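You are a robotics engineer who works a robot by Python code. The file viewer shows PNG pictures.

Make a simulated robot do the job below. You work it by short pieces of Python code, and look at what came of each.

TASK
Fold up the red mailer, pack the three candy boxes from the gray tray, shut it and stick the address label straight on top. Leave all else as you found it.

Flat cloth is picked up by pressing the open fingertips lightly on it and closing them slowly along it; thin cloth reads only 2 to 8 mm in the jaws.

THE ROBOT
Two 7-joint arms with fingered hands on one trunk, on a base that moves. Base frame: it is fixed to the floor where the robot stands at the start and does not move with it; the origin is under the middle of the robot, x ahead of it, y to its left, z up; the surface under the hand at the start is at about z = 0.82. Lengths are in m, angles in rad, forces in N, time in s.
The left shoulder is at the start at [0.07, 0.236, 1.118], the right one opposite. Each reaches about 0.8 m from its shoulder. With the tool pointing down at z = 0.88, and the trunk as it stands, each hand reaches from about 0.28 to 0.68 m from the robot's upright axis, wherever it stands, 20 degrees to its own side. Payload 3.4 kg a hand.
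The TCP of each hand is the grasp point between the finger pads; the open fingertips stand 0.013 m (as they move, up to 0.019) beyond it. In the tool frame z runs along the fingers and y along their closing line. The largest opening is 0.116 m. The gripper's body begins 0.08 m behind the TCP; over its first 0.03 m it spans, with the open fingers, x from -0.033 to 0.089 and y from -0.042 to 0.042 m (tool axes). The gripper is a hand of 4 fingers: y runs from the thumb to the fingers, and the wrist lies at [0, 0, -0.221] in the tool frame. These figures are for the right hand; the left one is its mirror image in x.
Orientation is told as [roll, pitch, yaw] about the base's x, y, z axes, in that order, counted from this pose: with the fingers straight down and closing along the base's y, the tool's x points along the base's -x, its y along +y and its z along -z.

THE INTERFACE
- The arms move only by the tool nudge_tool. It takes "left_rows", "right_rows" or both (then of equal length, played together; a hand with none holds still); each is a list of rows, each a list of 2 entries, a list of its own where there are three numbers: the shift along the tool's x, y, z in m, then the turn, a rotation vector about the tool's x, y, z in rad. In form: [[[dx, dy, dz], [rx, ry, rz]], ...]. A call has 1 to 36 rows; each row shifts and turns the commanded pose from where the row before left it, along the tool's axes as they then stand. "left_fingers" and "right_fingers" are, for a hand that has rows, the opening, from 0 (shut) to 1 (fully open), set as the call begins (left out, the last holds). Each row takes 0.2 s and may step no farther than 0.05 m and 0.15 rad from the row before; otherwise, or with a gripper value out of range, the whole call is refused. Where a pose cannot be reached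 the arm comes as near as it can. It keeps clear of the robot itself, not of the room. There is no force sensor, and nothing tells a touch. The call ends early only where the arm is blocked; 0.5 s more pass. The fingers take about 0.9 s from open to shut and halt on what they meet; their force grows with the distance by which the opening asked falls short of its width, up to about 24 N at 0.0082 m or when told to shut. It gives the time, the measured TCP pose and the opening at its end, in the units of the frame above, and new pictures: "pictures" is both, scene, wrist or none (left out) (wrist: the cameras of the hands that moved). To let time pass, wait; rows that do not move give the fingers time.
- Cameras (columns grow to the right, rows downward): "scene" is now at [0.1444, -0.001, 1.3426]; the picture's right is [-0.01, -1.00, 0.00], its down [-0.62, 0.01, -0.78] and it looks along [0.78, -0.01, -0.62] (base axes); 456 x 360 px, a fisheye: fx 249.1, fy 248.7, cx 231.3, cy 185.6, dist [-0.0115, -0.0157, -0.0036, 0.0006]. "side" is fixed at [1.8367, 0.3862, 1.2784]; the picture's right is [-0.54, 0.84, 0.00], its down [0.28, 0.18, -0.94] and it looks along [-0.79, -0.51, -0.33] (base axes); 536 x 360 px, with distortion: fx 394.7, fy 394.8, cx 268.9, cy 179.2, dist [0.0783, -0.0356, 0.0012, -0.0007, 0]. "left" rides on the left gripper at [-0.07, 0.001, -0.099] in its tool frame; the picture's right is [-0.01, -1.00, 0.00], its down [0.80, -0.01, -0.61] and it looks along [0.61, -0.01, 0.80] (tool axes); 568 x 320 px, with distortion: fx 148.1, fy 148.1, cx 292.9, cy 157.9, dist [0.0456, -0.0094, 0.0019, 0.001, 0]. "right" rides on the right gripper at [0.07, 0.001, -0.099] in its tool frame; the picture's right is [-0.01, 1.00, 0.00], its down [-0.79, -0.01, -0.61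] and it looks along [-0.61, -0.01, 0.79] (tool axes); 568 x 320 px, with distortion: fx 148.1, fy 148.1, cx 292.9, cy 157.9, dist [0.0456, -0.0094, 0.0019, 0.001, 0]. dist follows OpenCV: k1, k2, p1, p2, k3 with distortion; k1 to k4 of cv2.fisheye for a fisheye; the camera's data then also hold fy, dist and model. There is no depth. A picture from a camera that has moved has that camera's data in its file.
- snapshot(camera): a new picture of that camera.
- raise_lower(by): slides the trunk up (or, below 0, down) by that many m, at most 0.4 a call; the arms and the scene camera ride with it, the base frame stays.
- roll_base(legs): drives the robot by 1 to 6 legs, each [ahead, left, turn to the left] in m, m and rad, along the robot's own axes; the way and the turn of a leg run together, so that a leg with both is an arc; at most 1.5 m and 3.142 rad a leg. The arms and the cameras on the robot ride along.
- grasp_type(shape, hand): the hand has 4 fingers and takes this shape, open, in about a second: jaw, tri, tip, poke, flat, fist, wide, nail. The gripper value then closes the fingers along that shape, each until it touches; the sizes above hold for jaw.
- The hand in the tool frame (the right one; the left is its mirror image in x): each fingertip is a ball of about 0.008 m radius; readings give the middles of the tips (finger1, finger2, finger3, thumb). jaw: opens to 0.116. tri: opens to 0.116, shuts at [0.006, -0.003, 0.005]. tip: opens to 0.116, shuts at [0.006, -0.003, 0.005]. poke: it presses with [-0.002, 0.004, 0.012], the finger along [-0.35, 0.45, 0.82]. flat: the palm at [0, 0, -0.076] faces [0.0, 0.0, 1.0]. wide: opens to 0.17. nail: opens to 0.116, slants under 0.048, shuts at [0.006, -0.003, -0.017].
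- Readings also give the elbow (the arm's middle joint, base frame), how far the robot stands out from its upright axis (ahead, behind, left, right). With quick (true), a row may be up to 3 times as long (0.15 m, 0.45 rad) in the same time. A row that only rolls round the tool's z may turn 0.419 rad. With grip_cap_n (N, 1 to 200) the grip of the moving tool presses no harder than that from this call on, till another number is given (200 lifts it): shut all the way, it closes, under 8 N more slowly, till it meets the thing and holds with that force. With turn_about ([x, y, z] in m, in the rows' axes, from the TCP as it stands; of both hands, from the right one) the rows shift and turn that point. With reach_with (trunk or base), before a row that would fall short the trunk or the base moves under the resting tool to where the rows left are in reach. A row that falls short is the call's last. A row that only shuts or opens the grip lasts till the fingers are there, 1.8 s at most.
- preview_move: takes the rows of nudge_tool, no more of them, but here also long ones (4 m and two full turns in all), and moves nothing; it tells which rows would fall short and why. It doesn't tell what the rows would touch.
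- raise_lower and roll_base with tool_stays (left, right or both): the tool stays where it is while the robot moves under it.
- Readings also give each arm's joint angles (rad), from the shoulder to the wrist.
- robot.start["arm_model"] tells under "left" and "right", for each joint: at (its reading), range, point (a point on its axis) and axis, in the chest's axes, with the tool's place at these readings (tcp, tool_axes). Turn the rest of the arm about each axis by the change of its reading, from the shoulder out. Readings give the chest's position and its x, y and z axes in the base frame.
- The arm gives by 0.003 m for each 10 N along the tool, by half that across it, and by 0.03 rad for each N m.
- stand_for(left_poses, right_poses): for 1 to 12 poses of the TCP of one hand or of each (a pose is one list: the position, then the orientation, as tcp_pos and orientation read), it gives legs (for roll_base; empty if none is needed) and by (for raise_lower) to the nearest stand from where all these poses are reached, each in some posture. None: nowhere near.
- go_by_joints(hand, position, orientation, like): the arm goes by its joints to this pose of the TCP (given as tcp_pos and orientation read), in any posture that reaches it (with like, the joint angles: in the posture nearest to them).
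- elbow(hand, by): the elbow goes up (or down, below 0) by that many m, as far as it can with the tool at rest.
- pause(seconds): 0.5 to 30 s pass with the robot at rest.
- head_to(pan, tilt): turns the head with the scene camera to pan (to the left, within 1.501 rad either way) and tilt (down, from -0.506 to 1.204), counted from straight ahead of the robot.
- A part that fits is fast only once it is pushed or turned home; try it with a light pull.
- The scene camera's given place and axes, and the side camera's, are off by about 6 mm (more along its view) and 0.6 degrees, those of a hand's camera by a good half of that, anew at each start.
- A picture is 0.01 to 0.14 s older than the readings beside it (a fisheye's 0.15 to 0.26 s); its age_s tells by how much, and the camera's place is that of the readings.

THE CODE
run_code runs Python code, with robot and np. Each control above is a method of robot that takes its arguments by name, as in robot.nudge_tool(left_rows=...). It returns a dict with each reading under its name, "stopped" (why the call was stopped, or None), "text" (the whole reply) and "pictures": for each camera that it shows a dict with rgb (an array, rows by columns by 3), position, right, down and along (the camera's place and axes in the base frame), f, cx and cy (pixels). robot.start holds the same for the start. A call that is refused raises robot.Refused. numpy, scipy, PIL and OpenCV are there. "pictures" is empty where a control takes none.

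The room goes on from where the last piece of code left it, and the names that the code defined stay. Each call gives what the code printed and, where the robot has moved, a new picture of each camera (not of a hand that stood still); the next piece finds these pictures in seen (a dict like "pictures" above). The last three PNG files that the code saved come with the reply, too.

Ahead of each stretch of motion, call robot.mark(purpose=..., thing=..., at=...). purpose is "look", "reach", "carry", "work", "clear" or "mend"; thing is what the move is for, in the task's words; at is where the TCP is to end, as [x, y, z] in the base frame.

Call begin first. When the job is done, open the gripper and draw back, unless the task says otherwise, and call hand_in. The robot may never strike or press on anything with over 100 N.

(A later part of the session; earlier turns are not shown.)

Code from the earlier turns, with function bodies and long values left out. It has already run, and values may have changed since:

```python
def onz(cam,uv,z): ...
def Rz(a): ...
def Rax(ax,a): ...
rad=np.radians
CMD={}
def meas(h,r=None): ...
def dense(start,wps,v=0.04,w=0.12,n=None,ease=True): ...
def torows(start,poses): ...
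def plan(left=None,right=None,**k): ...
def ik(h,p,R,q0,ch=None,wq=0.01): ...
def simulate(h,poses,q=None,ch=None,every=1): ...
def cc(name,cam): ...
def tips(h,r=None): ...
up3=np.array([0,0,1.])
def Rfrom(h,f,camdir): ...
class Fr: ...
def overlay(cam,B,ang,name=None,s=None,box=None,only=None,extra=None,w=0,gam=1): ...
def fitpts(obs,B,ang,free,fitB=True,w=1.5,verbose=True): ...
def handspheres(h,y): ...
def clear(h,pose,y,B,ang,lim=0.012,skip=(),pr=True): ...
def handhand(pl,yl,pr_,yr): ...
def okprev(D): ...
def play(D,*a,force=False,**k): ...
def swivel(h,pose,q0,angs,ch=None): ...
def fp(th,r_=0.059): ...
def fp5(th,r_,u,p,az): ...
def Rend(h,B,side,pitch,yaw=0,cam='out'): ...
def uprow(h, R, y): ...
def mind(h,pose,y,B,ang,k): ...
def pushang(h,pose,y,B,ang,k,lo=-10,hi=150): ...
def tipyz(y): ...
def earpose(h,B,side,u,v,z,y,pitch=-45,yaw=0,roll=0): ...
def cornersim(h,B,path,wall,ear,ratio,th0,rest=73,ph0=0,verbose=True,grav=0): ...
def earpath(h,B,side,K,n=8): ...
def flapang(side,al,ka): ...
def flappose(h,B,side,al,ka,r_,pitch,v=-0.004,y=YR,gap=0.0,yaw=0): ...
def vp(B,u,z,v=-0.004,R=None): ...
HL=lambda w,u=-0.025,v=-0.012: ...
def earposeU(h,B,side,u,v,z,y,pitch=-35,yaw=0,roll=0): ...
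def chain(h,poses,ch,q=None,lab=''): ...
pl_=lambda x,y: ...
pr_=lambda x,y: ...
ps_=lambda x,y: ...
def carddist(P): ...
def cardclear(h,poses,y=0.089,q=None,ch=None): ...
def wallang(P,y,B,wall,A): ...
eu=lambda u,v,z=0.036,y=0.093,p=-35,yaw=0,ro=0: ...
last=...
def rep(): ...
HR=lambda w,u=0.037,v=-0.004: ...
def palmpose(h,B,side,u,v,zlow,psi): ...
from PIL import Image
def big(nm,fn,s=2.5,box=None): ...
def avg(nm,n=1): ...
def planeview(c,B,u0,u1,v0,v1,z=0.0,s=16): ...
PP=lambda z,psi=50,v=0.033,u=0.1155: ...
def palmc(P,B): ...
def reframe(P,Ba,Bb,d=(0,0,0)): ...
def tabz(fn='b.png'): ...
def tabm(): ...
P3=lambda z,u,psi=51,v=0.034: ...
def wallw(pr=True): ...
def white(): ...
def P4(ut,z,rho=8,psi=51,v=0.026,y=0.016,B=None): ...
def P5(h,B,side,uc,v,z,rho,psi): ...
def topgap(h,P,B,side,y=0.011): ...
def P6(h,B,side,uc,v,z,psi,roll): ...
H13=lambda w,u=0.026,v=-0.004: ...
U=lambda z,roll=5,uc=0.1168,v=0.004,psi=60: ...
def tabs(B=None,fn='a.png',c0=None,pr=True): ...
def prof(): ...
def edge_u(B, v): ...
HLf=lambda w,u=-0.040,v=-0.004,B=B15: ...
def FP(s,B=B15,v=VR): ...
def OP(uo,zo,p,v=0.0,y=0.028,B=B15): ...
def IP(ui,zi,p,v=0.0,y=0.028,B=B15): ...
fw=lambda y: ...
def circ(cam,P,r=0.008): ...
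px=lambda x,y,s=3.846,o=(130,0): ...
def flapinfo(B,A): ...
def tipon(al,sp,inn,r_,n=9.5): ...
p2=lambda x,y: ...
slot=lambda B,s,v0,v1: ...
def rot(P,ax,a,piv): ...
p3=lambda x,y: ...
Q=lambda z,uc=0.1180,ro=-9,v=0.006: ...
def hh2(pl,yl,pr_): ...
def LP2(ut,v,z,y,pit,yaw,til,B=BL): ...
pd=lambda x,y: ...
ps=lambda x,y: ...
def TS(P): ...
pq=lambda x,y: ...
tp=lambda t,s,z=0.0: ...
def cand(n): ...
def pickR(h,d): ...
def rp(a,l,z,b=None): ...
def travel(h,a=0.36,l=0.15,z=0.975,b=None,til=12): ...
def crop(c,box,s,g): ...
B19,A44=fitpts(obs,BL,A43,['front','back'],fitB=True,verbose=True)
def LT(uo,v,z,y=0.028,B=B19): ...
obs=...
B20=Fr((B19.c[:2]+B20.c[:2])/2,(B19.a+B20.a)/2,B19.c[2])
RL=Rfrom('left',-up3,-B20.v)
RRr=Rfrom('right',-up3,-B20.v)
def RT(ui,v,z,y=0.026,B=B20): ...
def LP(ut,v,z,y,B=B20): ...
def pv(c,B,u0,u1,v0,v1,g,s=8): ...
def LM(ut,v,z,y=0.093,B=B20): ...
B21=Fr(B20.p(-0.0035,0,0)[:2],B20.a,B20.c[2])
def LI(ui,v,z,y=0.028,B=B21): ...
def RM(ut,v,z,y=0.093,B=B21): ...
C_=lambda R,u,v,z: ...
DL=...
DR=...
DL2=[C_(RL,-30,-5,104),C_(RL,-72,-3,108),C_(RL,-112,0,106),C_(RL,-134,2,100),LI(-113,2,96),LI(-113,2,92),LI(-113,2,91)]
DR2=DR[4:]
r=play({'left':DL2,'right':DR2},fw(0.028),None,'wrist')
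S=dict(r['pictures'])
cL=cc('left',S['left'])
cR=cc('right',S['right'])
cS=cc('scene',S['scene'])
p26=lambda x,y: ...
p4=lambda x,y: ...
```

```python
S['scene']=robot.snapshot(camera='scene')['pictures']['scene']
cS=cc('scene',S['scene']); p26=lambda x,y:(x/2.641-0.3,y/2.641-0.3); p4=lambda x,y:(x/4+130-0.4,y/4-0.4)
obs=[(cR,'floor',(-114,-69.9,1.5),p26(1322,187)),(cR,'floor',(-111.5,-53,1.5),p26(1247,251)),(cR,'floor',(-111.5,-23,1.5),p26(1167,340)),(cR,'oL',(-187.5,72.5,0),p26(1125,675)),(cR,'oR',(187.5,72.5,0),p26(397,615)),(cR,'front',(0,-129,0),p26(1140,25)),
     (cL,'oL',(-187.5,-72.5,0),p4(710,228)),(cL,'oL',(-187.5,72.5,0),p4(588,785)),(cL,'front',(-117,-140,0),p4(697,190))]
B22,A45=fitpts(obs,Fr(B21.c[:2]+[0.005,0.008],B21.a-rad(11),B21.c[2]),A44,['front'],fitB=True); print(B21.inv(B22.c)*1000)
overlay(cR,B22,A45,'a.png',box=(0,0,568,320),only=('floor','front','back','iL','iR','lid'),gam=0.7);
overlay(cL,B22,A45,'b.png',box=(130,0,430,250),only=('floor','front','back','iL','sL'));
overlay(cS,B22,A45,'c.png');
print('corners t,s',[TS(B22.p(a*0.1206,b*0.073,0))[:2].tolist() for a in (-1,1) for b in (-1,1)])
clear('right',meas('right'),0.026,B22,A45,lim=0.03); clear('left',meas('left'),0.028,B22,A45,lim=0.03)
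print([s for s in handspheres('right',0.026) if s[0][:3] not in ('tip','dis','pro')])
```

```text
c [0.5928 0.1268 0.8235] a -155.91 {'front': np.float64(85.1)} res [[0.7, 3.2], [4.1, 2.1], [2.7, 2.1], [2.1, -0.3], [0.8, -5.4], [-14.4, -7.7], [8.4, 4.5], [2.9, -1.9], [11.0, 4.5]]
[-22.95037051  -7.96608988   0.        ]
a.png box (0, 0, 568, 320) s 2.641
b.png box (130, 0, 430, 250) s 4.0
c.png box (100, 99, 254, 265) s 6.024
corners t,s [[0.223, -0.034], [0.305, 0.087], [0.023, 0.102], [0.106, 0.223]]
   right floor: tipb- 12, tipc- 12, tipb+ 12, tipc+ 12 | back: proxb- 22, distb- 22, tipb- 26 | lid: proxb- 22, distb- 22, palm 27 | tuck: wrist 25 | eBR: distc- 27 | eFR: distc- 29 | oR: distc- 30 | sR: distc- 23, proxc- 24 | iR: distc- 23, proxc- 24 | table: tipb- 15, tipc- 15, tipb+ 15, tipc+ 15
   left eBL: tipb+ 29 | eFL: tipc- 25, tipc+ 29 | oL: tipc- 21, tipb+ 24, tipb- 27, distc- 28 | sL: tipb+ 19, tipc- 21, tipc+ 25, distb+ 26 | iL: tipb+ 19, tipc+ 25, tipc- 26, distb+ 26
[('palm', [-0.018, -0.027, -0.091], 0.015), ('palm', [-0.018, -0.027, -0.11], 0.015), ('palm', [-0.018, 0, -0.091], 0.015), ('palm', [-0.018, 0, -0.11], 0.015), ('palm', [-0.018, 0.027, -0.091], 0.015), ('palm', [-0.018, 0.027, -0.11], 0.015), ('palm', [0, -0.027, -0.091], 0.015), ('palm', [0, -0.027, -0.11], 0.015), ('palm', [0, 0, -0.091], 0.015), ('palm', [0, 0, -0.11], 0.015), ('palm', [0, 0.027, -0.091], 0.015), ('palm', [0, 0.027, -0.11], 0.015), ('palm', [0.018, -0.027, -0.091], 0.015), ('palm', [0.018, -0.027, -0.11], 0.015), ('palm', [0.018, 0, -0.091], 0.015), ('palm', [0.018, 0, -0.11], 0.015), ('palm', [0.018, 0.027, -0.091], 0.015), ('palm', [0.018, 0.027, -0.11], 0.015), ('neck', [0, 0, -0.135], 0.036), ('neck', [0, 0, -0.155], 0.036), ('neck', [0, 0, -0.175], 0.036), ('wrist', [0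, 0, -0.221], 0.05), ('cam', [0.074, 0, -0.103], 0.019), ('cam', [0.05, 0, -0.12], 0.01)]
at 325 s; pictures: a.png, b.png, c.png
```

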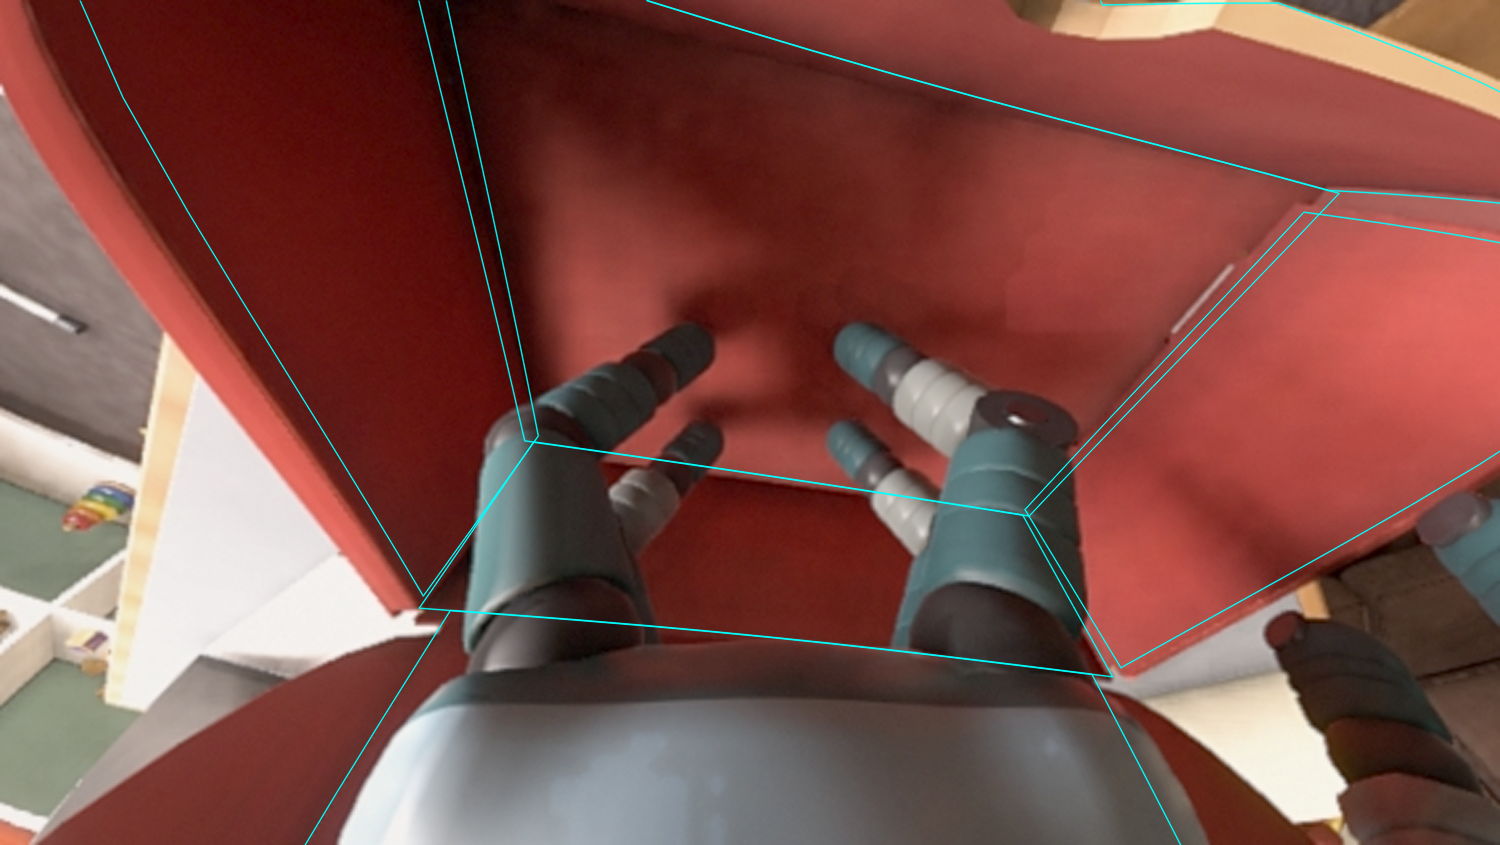

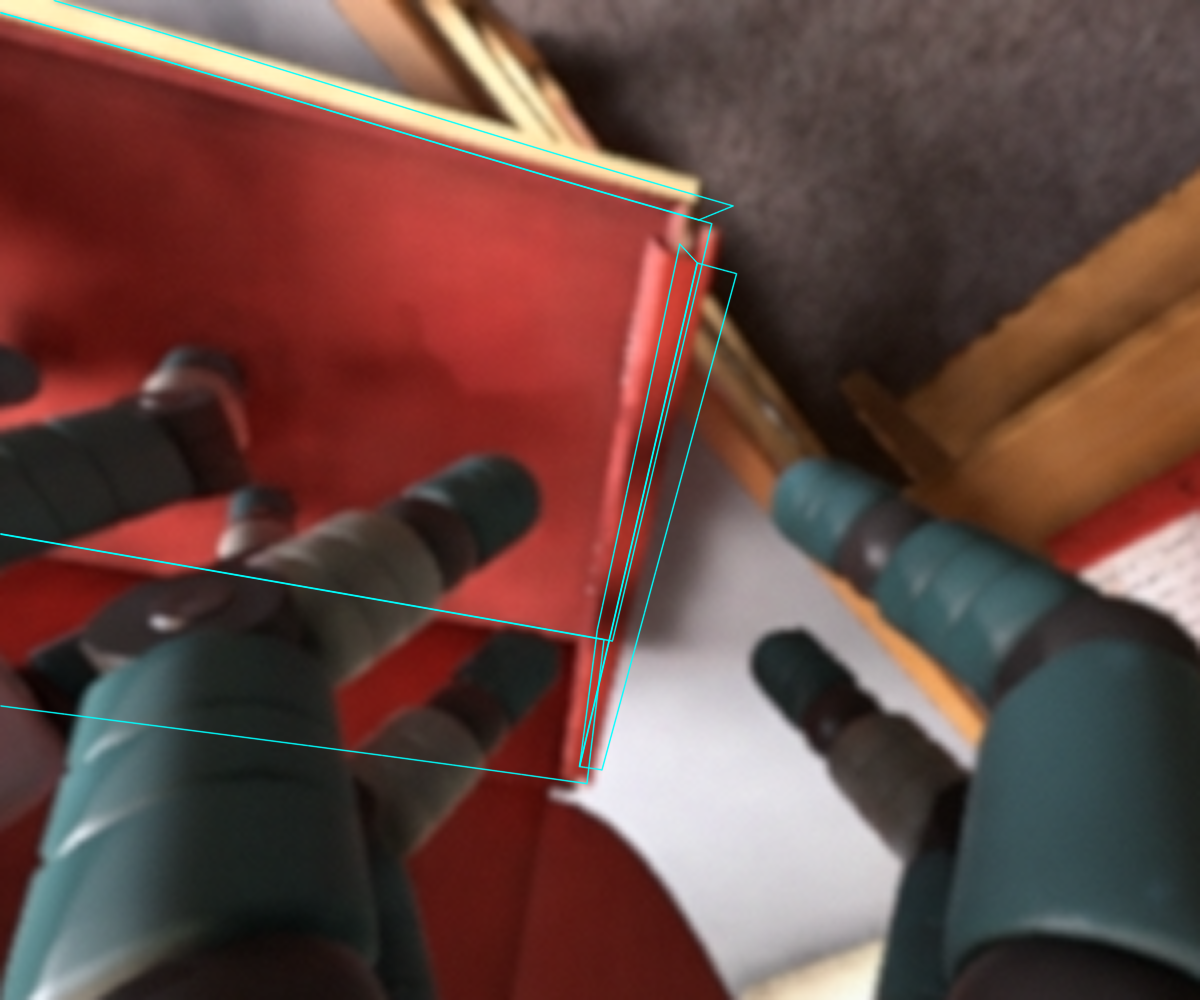

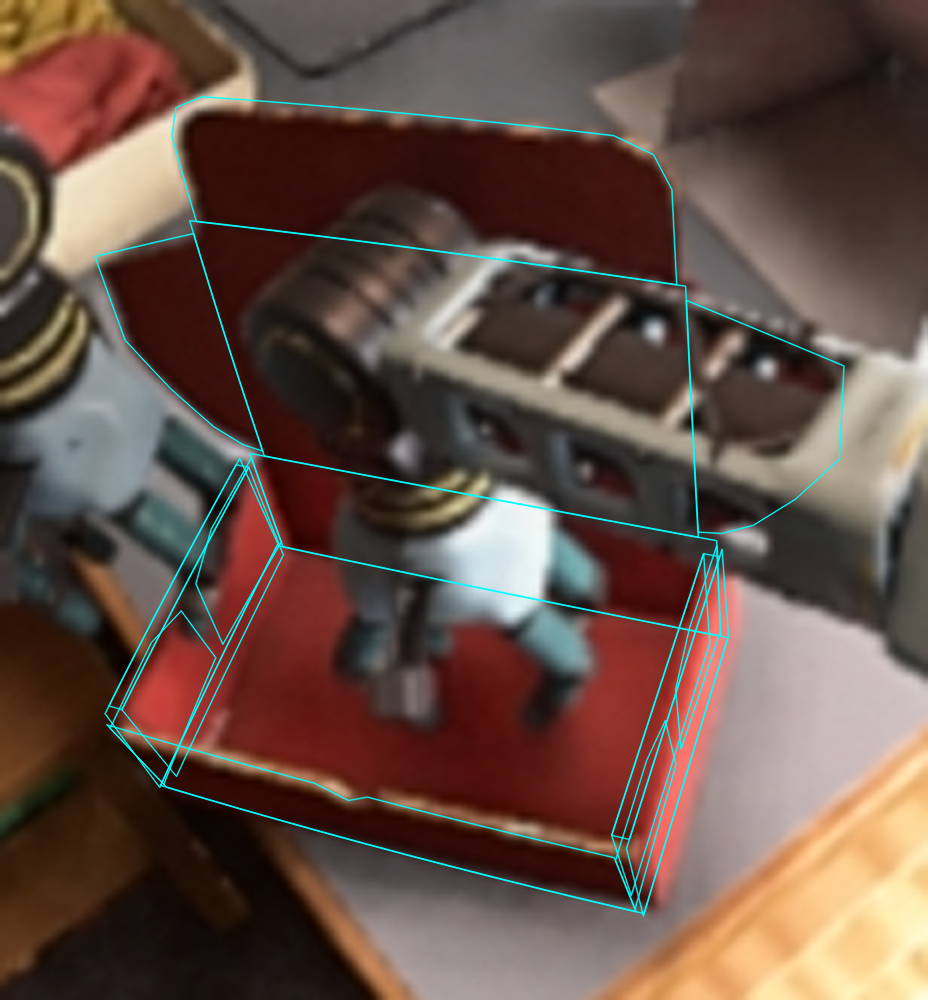

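```python
obs2=[o_ for o_ in obs if o_[1]!='front' or o_[0] is cL]
B22,A45=fitpts(obs2,B22,A44,['front'],fitB=True)
BR_,_=fitpts([o_ for o_ in obs2 if o_[0] is cR],B22,A45,[],fitB=True); BL_,_=fitpts([o_ for o_ in obs2 if o_[0] is cL],B22,A45,[],fitB=True)
print(B22.inv(BR_.p(-0.112,0,0))*1000,B22.inv(BL_.p(-0.112,0,0))*1000)
RL=Rfrom('left',-up3,-B22.v); RRr=Rfrom('right',-up3,-B22.v)
def LI(ui,v,z,y=0.028,B=B22): return (B.p(ui/1000-y,v/1000,z/1000)-RL[:,2]*tipyz(y),RL)
def RM(ut,v,z,y=0.093,B=B22): return (B.p(ut/1000+y,v/1000,z/1000)-RRr[:,2]*tipyz(y),RRr)
print(B22.inv(CMD['left'][0])*1000,B22.inv(CMD['right'][0])*1000)
D=plan(left=[LI(-112.5,4,89)],right=[RM(-91,3,41)],v=0.02,w=0.1)
print(len(D['left']),okprev(D)); simulate('right',D['right']+[RM(-107,3,14)],every=9)
print(handhand(LI(-112.5,4,69),0.028,RM(-107,3,14),0.093),handhand(D['left'][-1],0.028,D['right'][-1],0.093))
```

```text
c [0.5901 0.1235 0.8235] a -154.33 {'front': np.float64(85.5)} res [[-4.4, -0.5], [-0.5, -0.9], [-0.7, -0.0], [1.3, -1.2], [0.3, -2.2], [0.6, -0.3], [1.5, -2.8], [2.4, 0.5]]
c [0.5908 0.1244 0.8235] a -154.67 {} res [[-3.0, 0.2], [0.8, -0.3], [0.3, 0.4], [1.7, -1.0], [0.7, -2.9]]
c [0.589  0.123  0.8235] a -154.49 {} res [[-1.0, -0.1], [0.4, -2.8], [0.8, 0.8]]
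[-113.02874919    0.22424232    0.        ] [-110.783886      0.32140093    0.        ]
[-121.81709112  -13.71391787   94.38095238] [18.73644137 12.62435288 26.        ]
2 True
0 [0.584 0.112 0.851] q [ 1.18 -0.37 -1.38  0.61  1.09 -1.46 -0.44] elb [0.283 0.106 1.12 ] wr [0.584 0.112 1.072] e 0.0000 0.000
2 [0.604 0.127 0.825] q [ 1.19 -0.4  -1.57  0.57  1.25 -1.31 -0.31] elb [0.286 0.113 1.121] wr [0.582 0.126 1.049] e 0.0103 0.054
(0.011, 'distb+', 'distb+') (0.021, 'distb+', 'distb+')
at 325 s; pictures: scene, side
```

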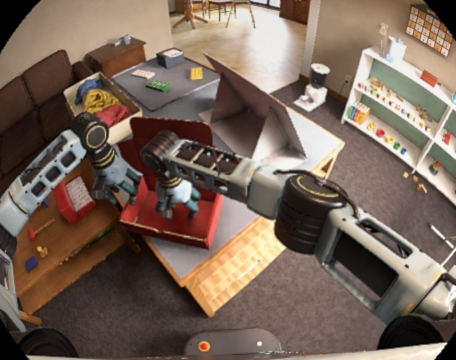

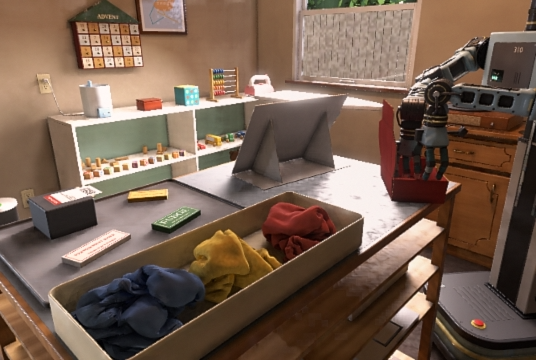

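```python
def RM(ut,v,z,y=0.093,B=B22,pit=3.5,til=5,yaw=0):
    R=Rz(rad(yaw))@Rax(B.u,rad(til))@Rax(B.v,rad(pit))@RRr
    return (B.p(ut/1000,v/1000,z/1000)-R@np.array([0,y,tipyz(y)]),R)
for pit,til in ((3.5,5),(3,0),(2,8),(4,8)):
    P=RM(-108,0,14+3.25*pit,pit=pit,til=til); q,e,er=ik('right',P[0],P[1],np.array(last['right_joint angles']))
    print(pit,til,q.round(2),round(e,4),handhand(LI(-112.5,4,69),0.028,P,0.093),[np.round(B22.inv(P[0]+P[1]@np.array([a*0.019,b*0.093,tipyz(0.093)]))*1000).tolist() for a in (1,-1) for b in (1,-1)])
    clear('right',P,0.093,B22,A45,lim=0.006,skip=('iL','eFL','eBL','oL'))
    print(robot.preview_move(right_rows=torows(CMD['right'],dense(CMD['right'],[P])))['text'][:200])
```

```text
3.5 5 [ 1.19 -0.4  -1.56  0.62  1.17 -1.29 -0.25] 0.0014 (0.008, 'distb+', 'distb+') [[-108.0, -19.0, 24.0], [78.0, -18.0, 12.0], [-108.0, 19.0, 27.0], [78.0, 20.0, 16.0]]
   right floor: tipc- 4
right hand would fall short: row 2 (row 2: the arm would meet the robot's body; short by 0.013 m and 0.07 rad; the last pose is in reach with the trunk moved by -0.05 m; with reach_with the robot look
3 0 [ 1.2  -0.4  -1.57  0.57  1.27 -1.29 -0.32] 0.0052 (0.008, 'distb+', 'distb+') [[-108.0, -19.0, 24.0], [78.0, -19.0, 14.0], [-108.0, 19.0, 24.0], [78.0, 19.0, 14.0]]
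   right 
right hand would fall short: row 1, 2 (row 1: the arm would meet the robot's body; short by 0.004 m and 0.017 rad; the last pose is in reach with the trunk moved by -0.05 m; with reach_with the robot 
2 8 [ 1.17 -0.4  -1.57  0.65  1.09 -1.3  -0.2 ] 0.0024 (0.009, 'distb+', 'distb+') [[-108.0, -19.0, 18.0], [78.0, -18.0, 11.0], [-108.0, 19.0, 23.0], [78.0, 20.0, 17.0]]
   right floor: tipc- 3
right hand would fall short: row 2 (row 2: the arm would meet the robot's body; short by 0.015 m and 0.087 rad; the last pose is in reach with the trunk moved by -0.05 m; with reach_with the robot loo
4 8 [ 1.12 -0.39 -1.45  0.67  0.96 -1.33 -0.23] 0.0 (0.008, 'distb+', 'distb+') [[-108.0, -19.0, 24.0], [78.0, -17.0, 12.0], [-108.0, 19.0, 30.0], [78.0, 21.0, 17.0]]
   right floor: tipc- 4
every row is in reach
right fingertips at the last pose, as now bent (base frame): [[0.62, 0.156, 0.824], [0.636, 0.122, 0.83], [0.589, 0.1, 0.827], [0.573, 0.134, 0.822]]
at 325 s; pictures: scene, side
```

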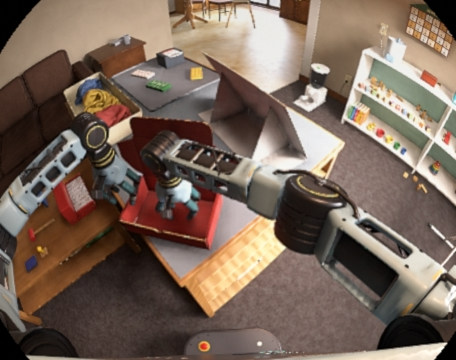

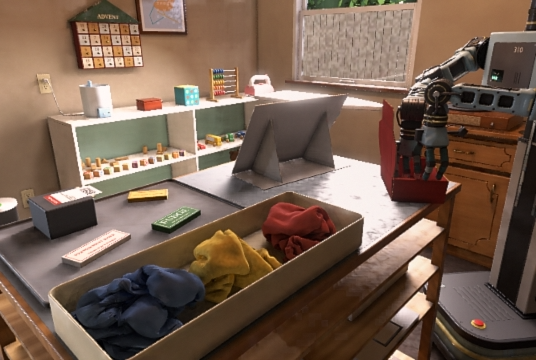

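```python
K=dict(pit=4,til=10)
D=plan(left=[LI(-112,4,89)],right=[RM(-91,-3,47,**K)],v=0.015,w=0.09)
r=play(D,None,None,None,quiet=True)
DL=[LI(-112,4,z) for z in (87,85,82,79,77,75,72,70,70)]
DR=[RM(u,-3,z,**K) for u,z in ((-91,47),(-91,43),(-93,37),(-98,32),(-103,31),(-105.5,31),(-106.5,30.5),(-107,30),(-107,30))]
print(okprev({'left':DL,'right':DR}),min(handhand(a,0.028,b,0.093)[0] for a,b in zip(DL,DR)))
robot.mark(purpose='work',thing='red mailer: left tabs',at=[float(x) for x in DL[-1][0]])
r=play({'left':DL,'right':DR},None,1.0,'wrist')
print(np.round(B22.inv(np.array(tips('left')))*1000,1)); print(np.round(B22.inv(np.array(tips('right')))*1000,1))
S=dict(r['pictures']); cR2=cc('right',S['right'])
Image.fromarray(np.hstack([pv(cR2,B22,-130,-90,-80,20,1.0,10),pv(cR,B22,-130,-90,-80,20,1.0,10),pv(cR2,B22,90,130,-80,20,2.4,10)])).save('a.png'); big('right','b.png',2); big('left','c.png',2)
```

```text
True 0.009
left [0.7165 0.1822 0.8948] rpy [0.000e+00 1.000e-03 2.021e+00] err mm [-1.5  1.6 -2.1] rad [-0.001 -0.     0.002] w 0.039 q [1.047, 0.838, -1.133, 1.531, 1.223, -1.583, -1.211] elb [0.6589, 0.4826, 1.1203]
right [0.6024 0.1303 0.8341] rpy [ 0.073 -0.167 -1.125] err mm [-1.3  0.4 -1. ] rad [ 0.008  0.    -0.002] w 0.169 q [1.101, -0.339, -1.461, 0.794, 0.911, -1.344, -0.155] elb [0.2741, 0.1022, 1.0993]
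t 328.1 stopped None base [0.1723, 0.4016, -0.863] chest [0.1767, 0.4017, 1.213]
[[-111.1  -17.7   66.3]
 [-110.2   20.6   65.4]
 [-167.5   21.2   66.2]
 [-166.4  -16.1   66.4]]
[[-105.8  -23.    27. ]
 [-105.5   14.7   32.5]
 [  80.8   16.1   20. ]
 [  81.6  -21.3   14.4]]
at 328 s; pictures: scene, right, left, side, a.png, b.png, c.png
```

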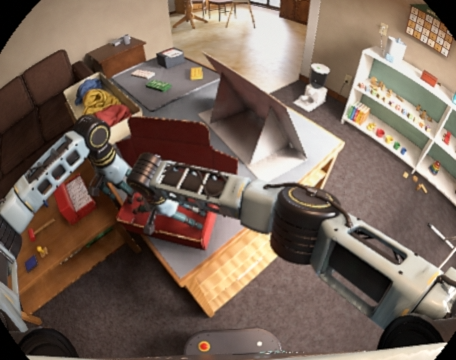

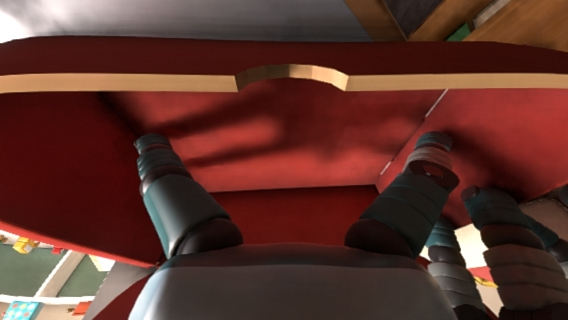

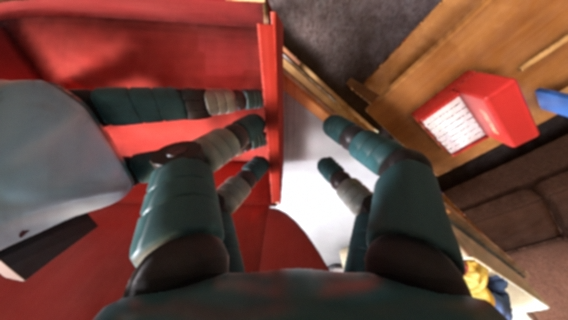

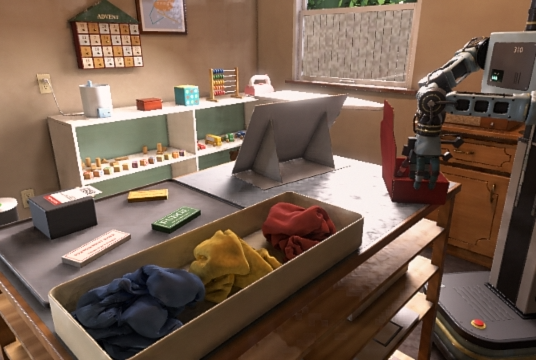

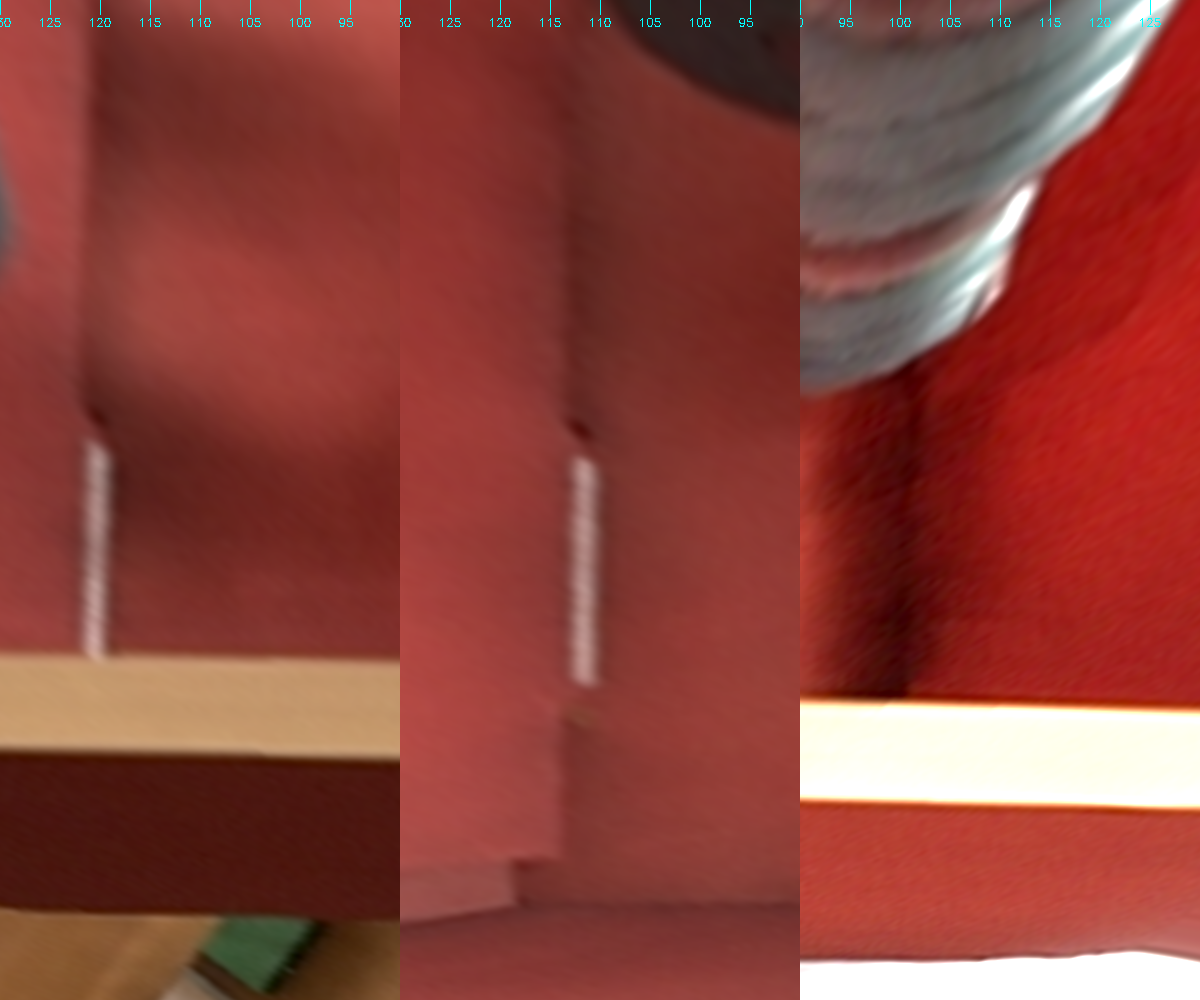

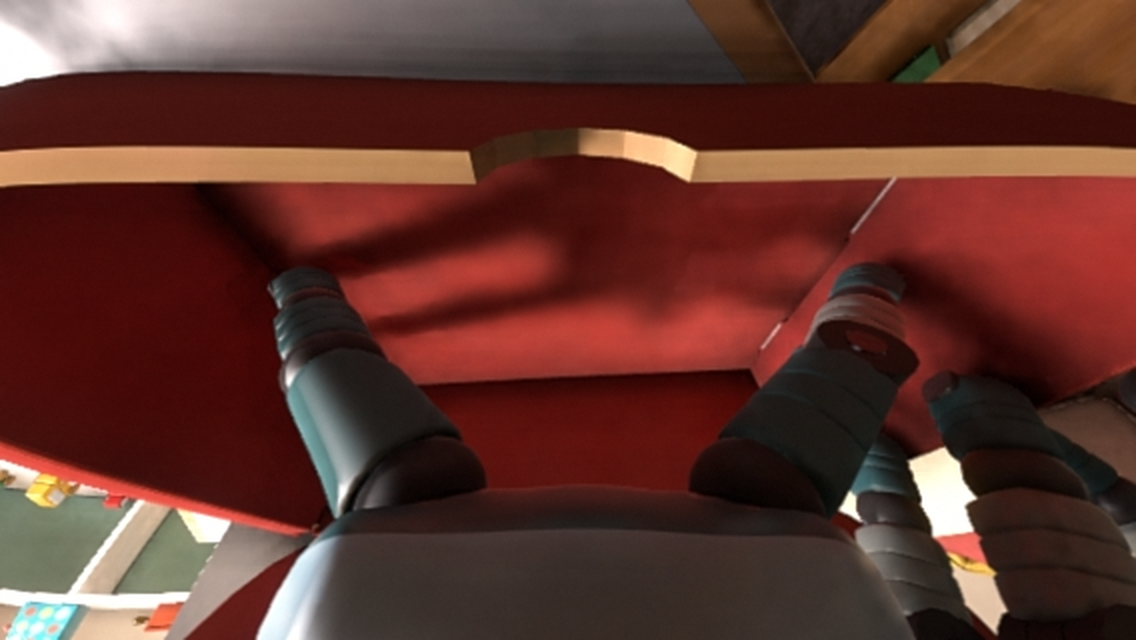

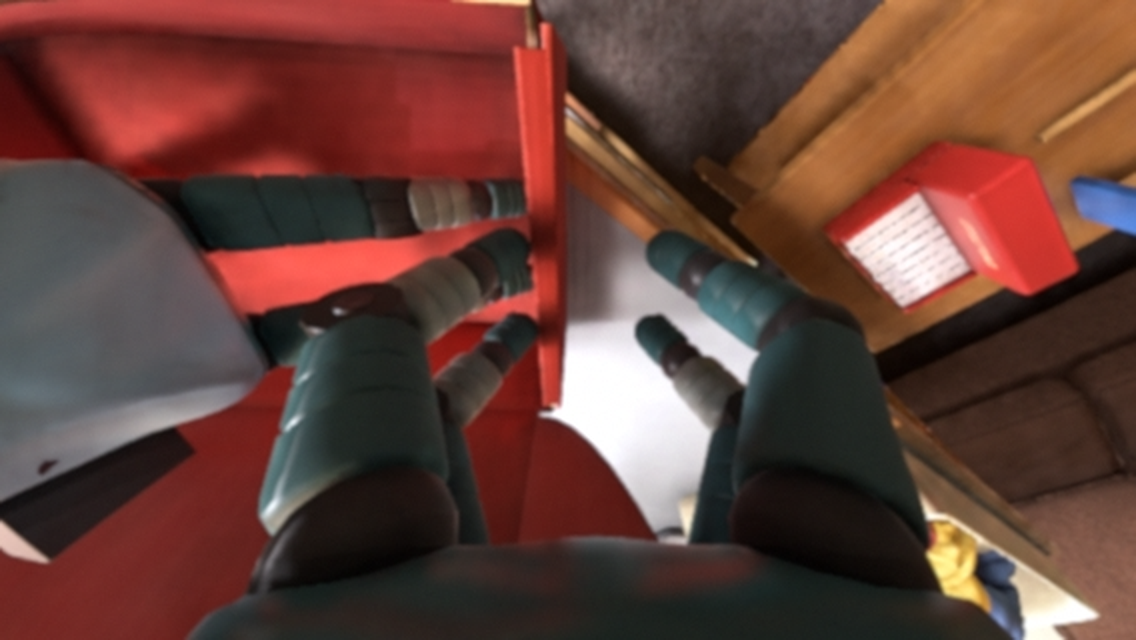

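```python
DL=[LI(-110,4,80),LI(-109,5,96),LI(-106,8,98),LI(-102,12,97),LI(-99,16,95),LI(-97,19,93),LI(-96,20,92)]
DR=[RM(-103,-3,31,**K),RM(-96,-3,32,**K),RM(-88,-1,31,pit=3,til=7),RM(-80,5,28,pit=2,til=4),RM(-71,12,24,pit=1,til=2),RM(-65,16,22,pit=1,til=2),RM(-63,17,22,pit=1,til=2)]
print(okprev({'left':DL,'right':DR}),min(handhand(a,0.028,b,0.093)[0] for a,b in zip(DL,DR)))
robot.mark(purpose='mend',thing='red mailer',at=[float(x) for x in DR[-1][0]])
r=play({'left':DL,'right':DR},None,None,'wrist')
print(np.round(B22.inv(np.array(tips('left')))*1000,1)); print(np.round(B22.inv(np.array(tips('right')))*1000,1))
S=dict(r['pictures']); cL=cc('left',S['left']); cR=cc('right',S['right'])
B23=Fr(B22.p(0.019,0.012,0)[:2],B22.a,B22.c[2])
overlay(cR,B23,A45,'a.png',box=(0,0,568,320),only=('floor','front','back','iL','iR'),gam=0.7);
overlay(cL,B23,A45,'b.png',box=(130,0,430,250),only=('floor','front','back','iL','sL'),extra=[circ(cL,p) for p in tips('left')]);
```

```text
True 0.015
left [0.7089 0.1598 0.9177] rpy [-2.000e-03 -1.000e-03  2.021e+00] err mm [-1.6  0.6 -1.2] rad [ 0.002 -0.001  0.002] w 0.0387 q [1.096, 0.77, -1.126, 1.492, 1.223, -1.639, -1.19] elb [0.6551, 0.4628, 1.125]
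right [0.5695 0.0961 0.8315] rpy [ 0.021 -0.029 -1.125] err mm [-1.3  1.2 -0.2] rad [ 0.007 -0.001 -0.002] w 0.169 q [1.112, -0.227, -1.415, 0.819, 1.044, -1.415, -0.269] elb [0.2609, 0.0739, 1.0985]
t 329.9 stopped None base [0.1723, 0.4016, -0.863] chest [0.1762, 0.3999, 1.2146]
[[ -94.6   -0.8   89.2]
 [ -93.7   37.5   88.2]
 [-151.    38.    89.1]
 [-149.9    0.7   89.4]]
[[-62.2  -3.8  22.6]
 [-61.9  34.3  22.8]
 [124.8  33.7  19.8]
 [124.9  -3.3  19.3]]
a.png box (0, 0, 568, 320) s 2.641
b.png box (130, 0, 430, 250) s 4.0
at 330 s; pictures: scene, right, left, side, a.png, b.png
```

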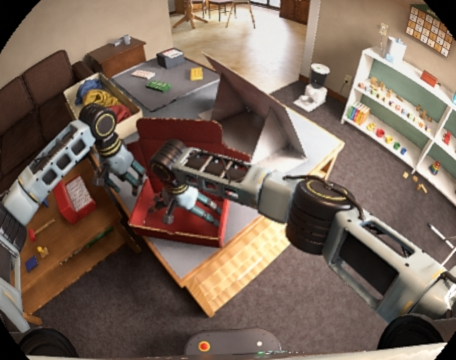

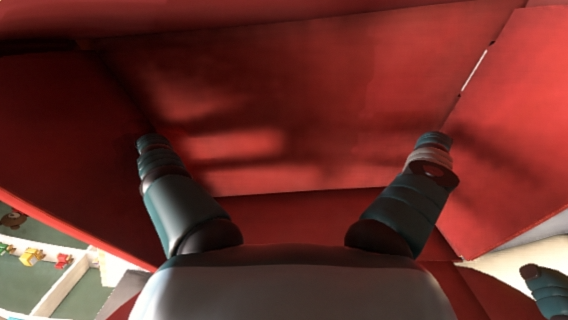

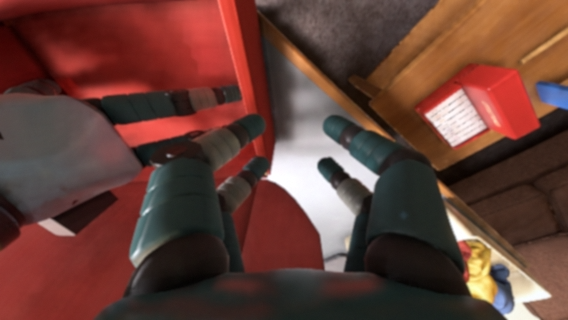

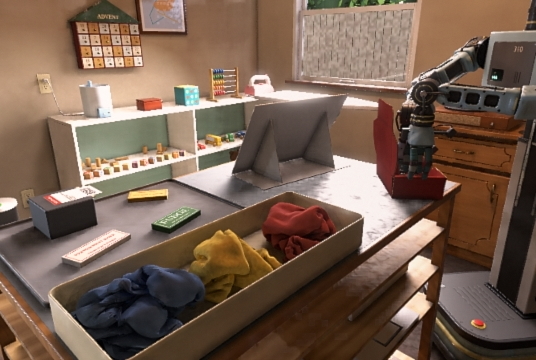

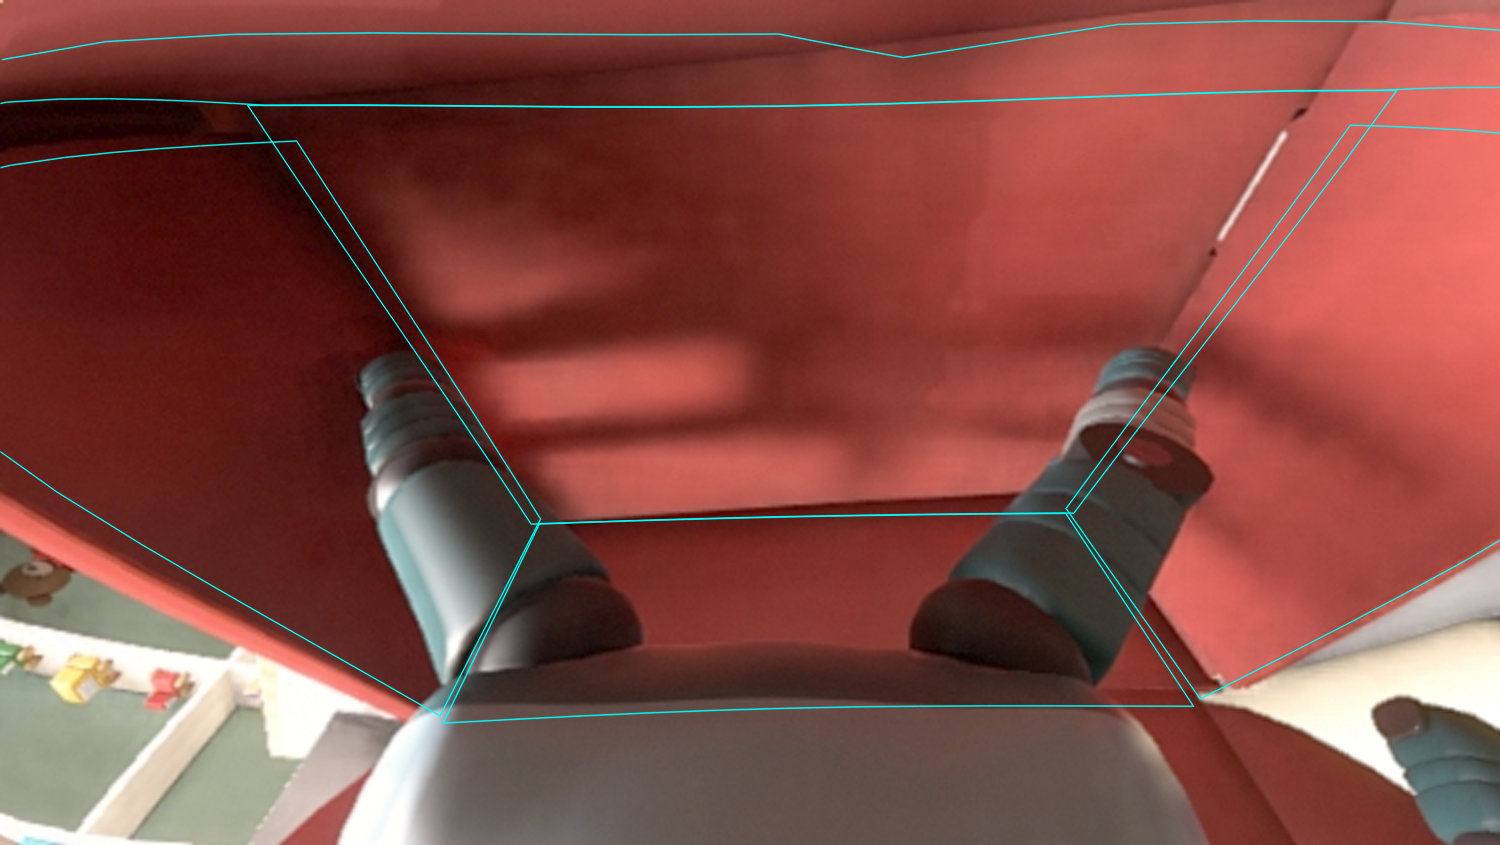

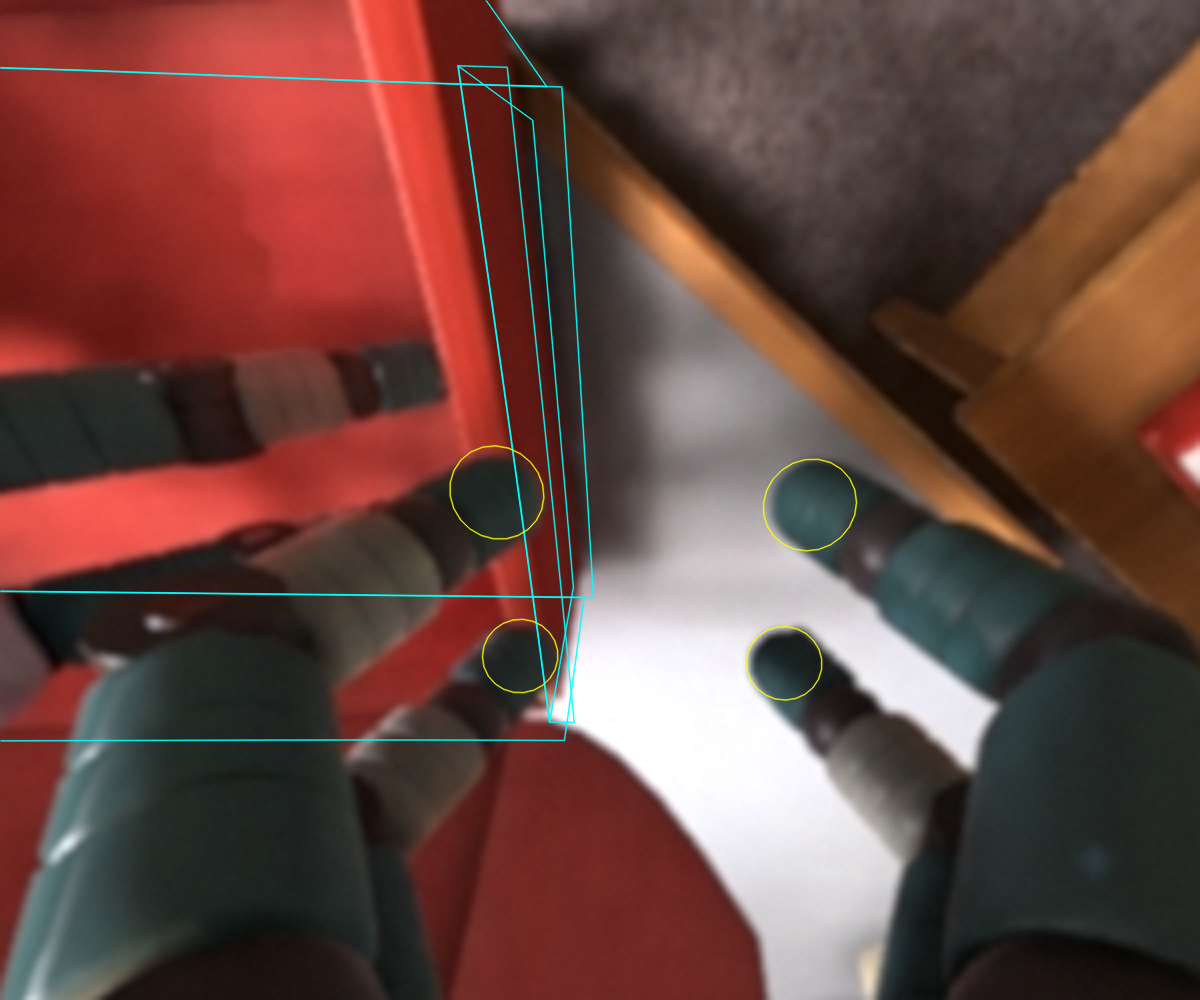

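```python
obsR=[(cR,'floor',(-114,-69.9,1.5),p26(1388,16)),(cR,'floor',(-111.5,-53,1.5),p26(1299,114)),(cR,'floor',(-111.5,-23,1.5),p26(1212,252)),(cR,'oL',(-187.5,72.5,0),p26(1232,686)),(cR,'floor',(114,-69.9,1.5),p26(228,110)),(cR,'iR',(261,-65.5,-1.5),p26(262,132))]
B23,_=fitpts(obsR,Fr(B22.p(0.024,0.002,0)[:2],B22.a+rad(5),B22.c[2]),A45,[],fitB=True)
# top strip as the left camera sees it
e1=B23.inv(onz(cL,np.array([p4(352,2),p4(463,445),p4(508,615)]),B23.c[2]+0.0695))*1000; e2=B23.inv(onz(cL,np.array([p4(415,2),p4(510,450),p4(541,612)]),B23.c[2]+0.0684))*1000
print(e1.round(1),e2.round(1))
overlay(cR,B23,A45,'a.png',box=(0,0,568,320),only=('floor','front','back','iL','iR'),gam=0.7);
print('corners t,s',[TS(B23.p(a*0.1206,b*0.073,0))[:2].tolist() for a in (-1,1) for b in (-1,1)])
print(np.round(B23.inv(np.array(tips('left')))*1000,1)); print(np.round(B23.inv(np.array(tips('right')))*1000,1))
```

```text
c [0.5699 0.1084 0.8235] a -151.16 {} res [[-1.3, -1.2], [2.8, 2.9], [1.2, 4.6], [3.7, 0.3], [-2.3, 0.3], [-2.6, 1.5]]
[[-108.9  -61.1   69.5]
 [-108.8   -0.9   69.5]
 [-109.6   41.4   69.5]] [[-117.1  -61.    68.4]
 [-117.7    0.8   68.4]
 [-117.5   41.7   68.4]]
a.png box (0, 0, 568, 320) s 2.641
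corners t,s [[0.193, -0.016], [0.285, 0.098], [0.005, 0.136], [0.097, 0.249]]
[[-119.5    0.8   89.2]
 [-116.4   39.    88.2]
 [-173.6   42.7   89.1]
 [-174.6    5.4   89.4]]
[[-87.3  -3.9  22.6]
 [-84.8  34.1  22.8]
 [101.5  23.1  19.8]
 [ 99.6 -13.8  19.3]]
at 330 s; pictures: a.png
```

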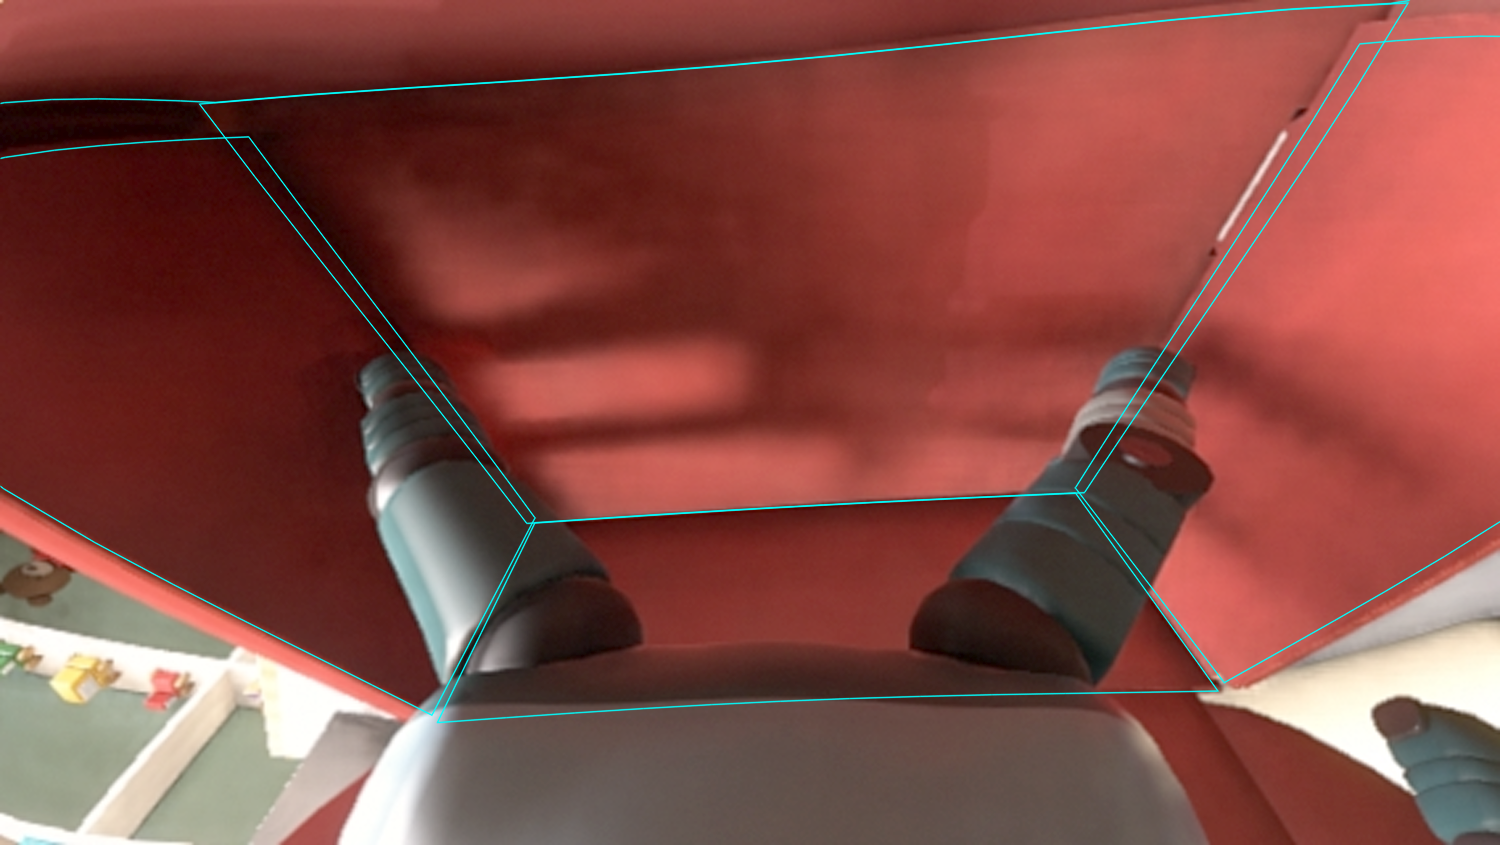

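```python
RL=Rfrom('left',-up3,-B23.v); RRr=Rfrom('right',-up3,-B23.v)
K=dict(pit=1,til=2,B=B23)
DL=[LI(-114,12,88,B=B23),LI(-113.8,10,83,B=B23),LI(-113.8,10,79,B=B23),LI(-113.8,10,76,B=B23)]
DR=[RM(-89,12,21,**K),RM(-91,8,20,**K),RM(-92,5,19,**K),RM(-93,4,18,**K)]
robot.mark(purpose='work',thing='red mailer: left tabs',at=[float(x) for x in DL[-1][0]])
r=play({'left':DL,'right':DR},None,None,'wrist')
print(np.round(B23.inv(np.array(tips('left')))*1000,1)); print(np.round(B23.inv(np.array(tips('right')))*1000,1))
S=dict(r['pictures']); cL=cc('left',S['left']); cR=cc('right',S['right'])
overlay(cL,B23,A45,'b.png',box=(130,0,430,250),only=('sL',),extra=[circ(cL,p) for p in tips('left')]);
print(okprev({'right':[RM(-108,4,18,**K)]}))
```

```text
left [0.6971 0.1688 0.9047] rpy [0.008 0.007 2.068] err mm [-1.9  0.8  1.8] rad [-0.01   0.004 -0.006] w 0.0387 q [1.051, 0.798, -1.122, 1.553, 1.216, -1.611, -1.11] elb [0.6555, 0.4723, 1.1174]
right [0.5701 0.1057 0.8262] rpy [ 0.02  -0.031 -1.076] err mm [-2.2  1.2 -1.5] rad [ 0.005 -0.    -0.008] w 0.169 q [1.103, -0.253, -1.424, 0.794, 1.04, -1.405, -0.314] elb [0.2606, 0.0814, 1.1]
t 331.1 stopped None base [0.1723, 0.4016, -0.863] chest [0.1756, 0.4013, 1.2153]
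[[-112.6  -10.4   76.7]
 [-112.3   26.4   77.2]
 [-168.5   27.9   76. ]
 [-167.7   -9.4   76. ]]
[[-91.7 -16.7  17.1]
 [-91.1  21.5  17.4]
 [ 95.6  19.7  14.7]
 [ 95.5 -17.3  14. ]]
b.png box (130, 0, 430, 250) s 4.0
True
at 331 s; pictures: scene, right, left, side, b.png
```

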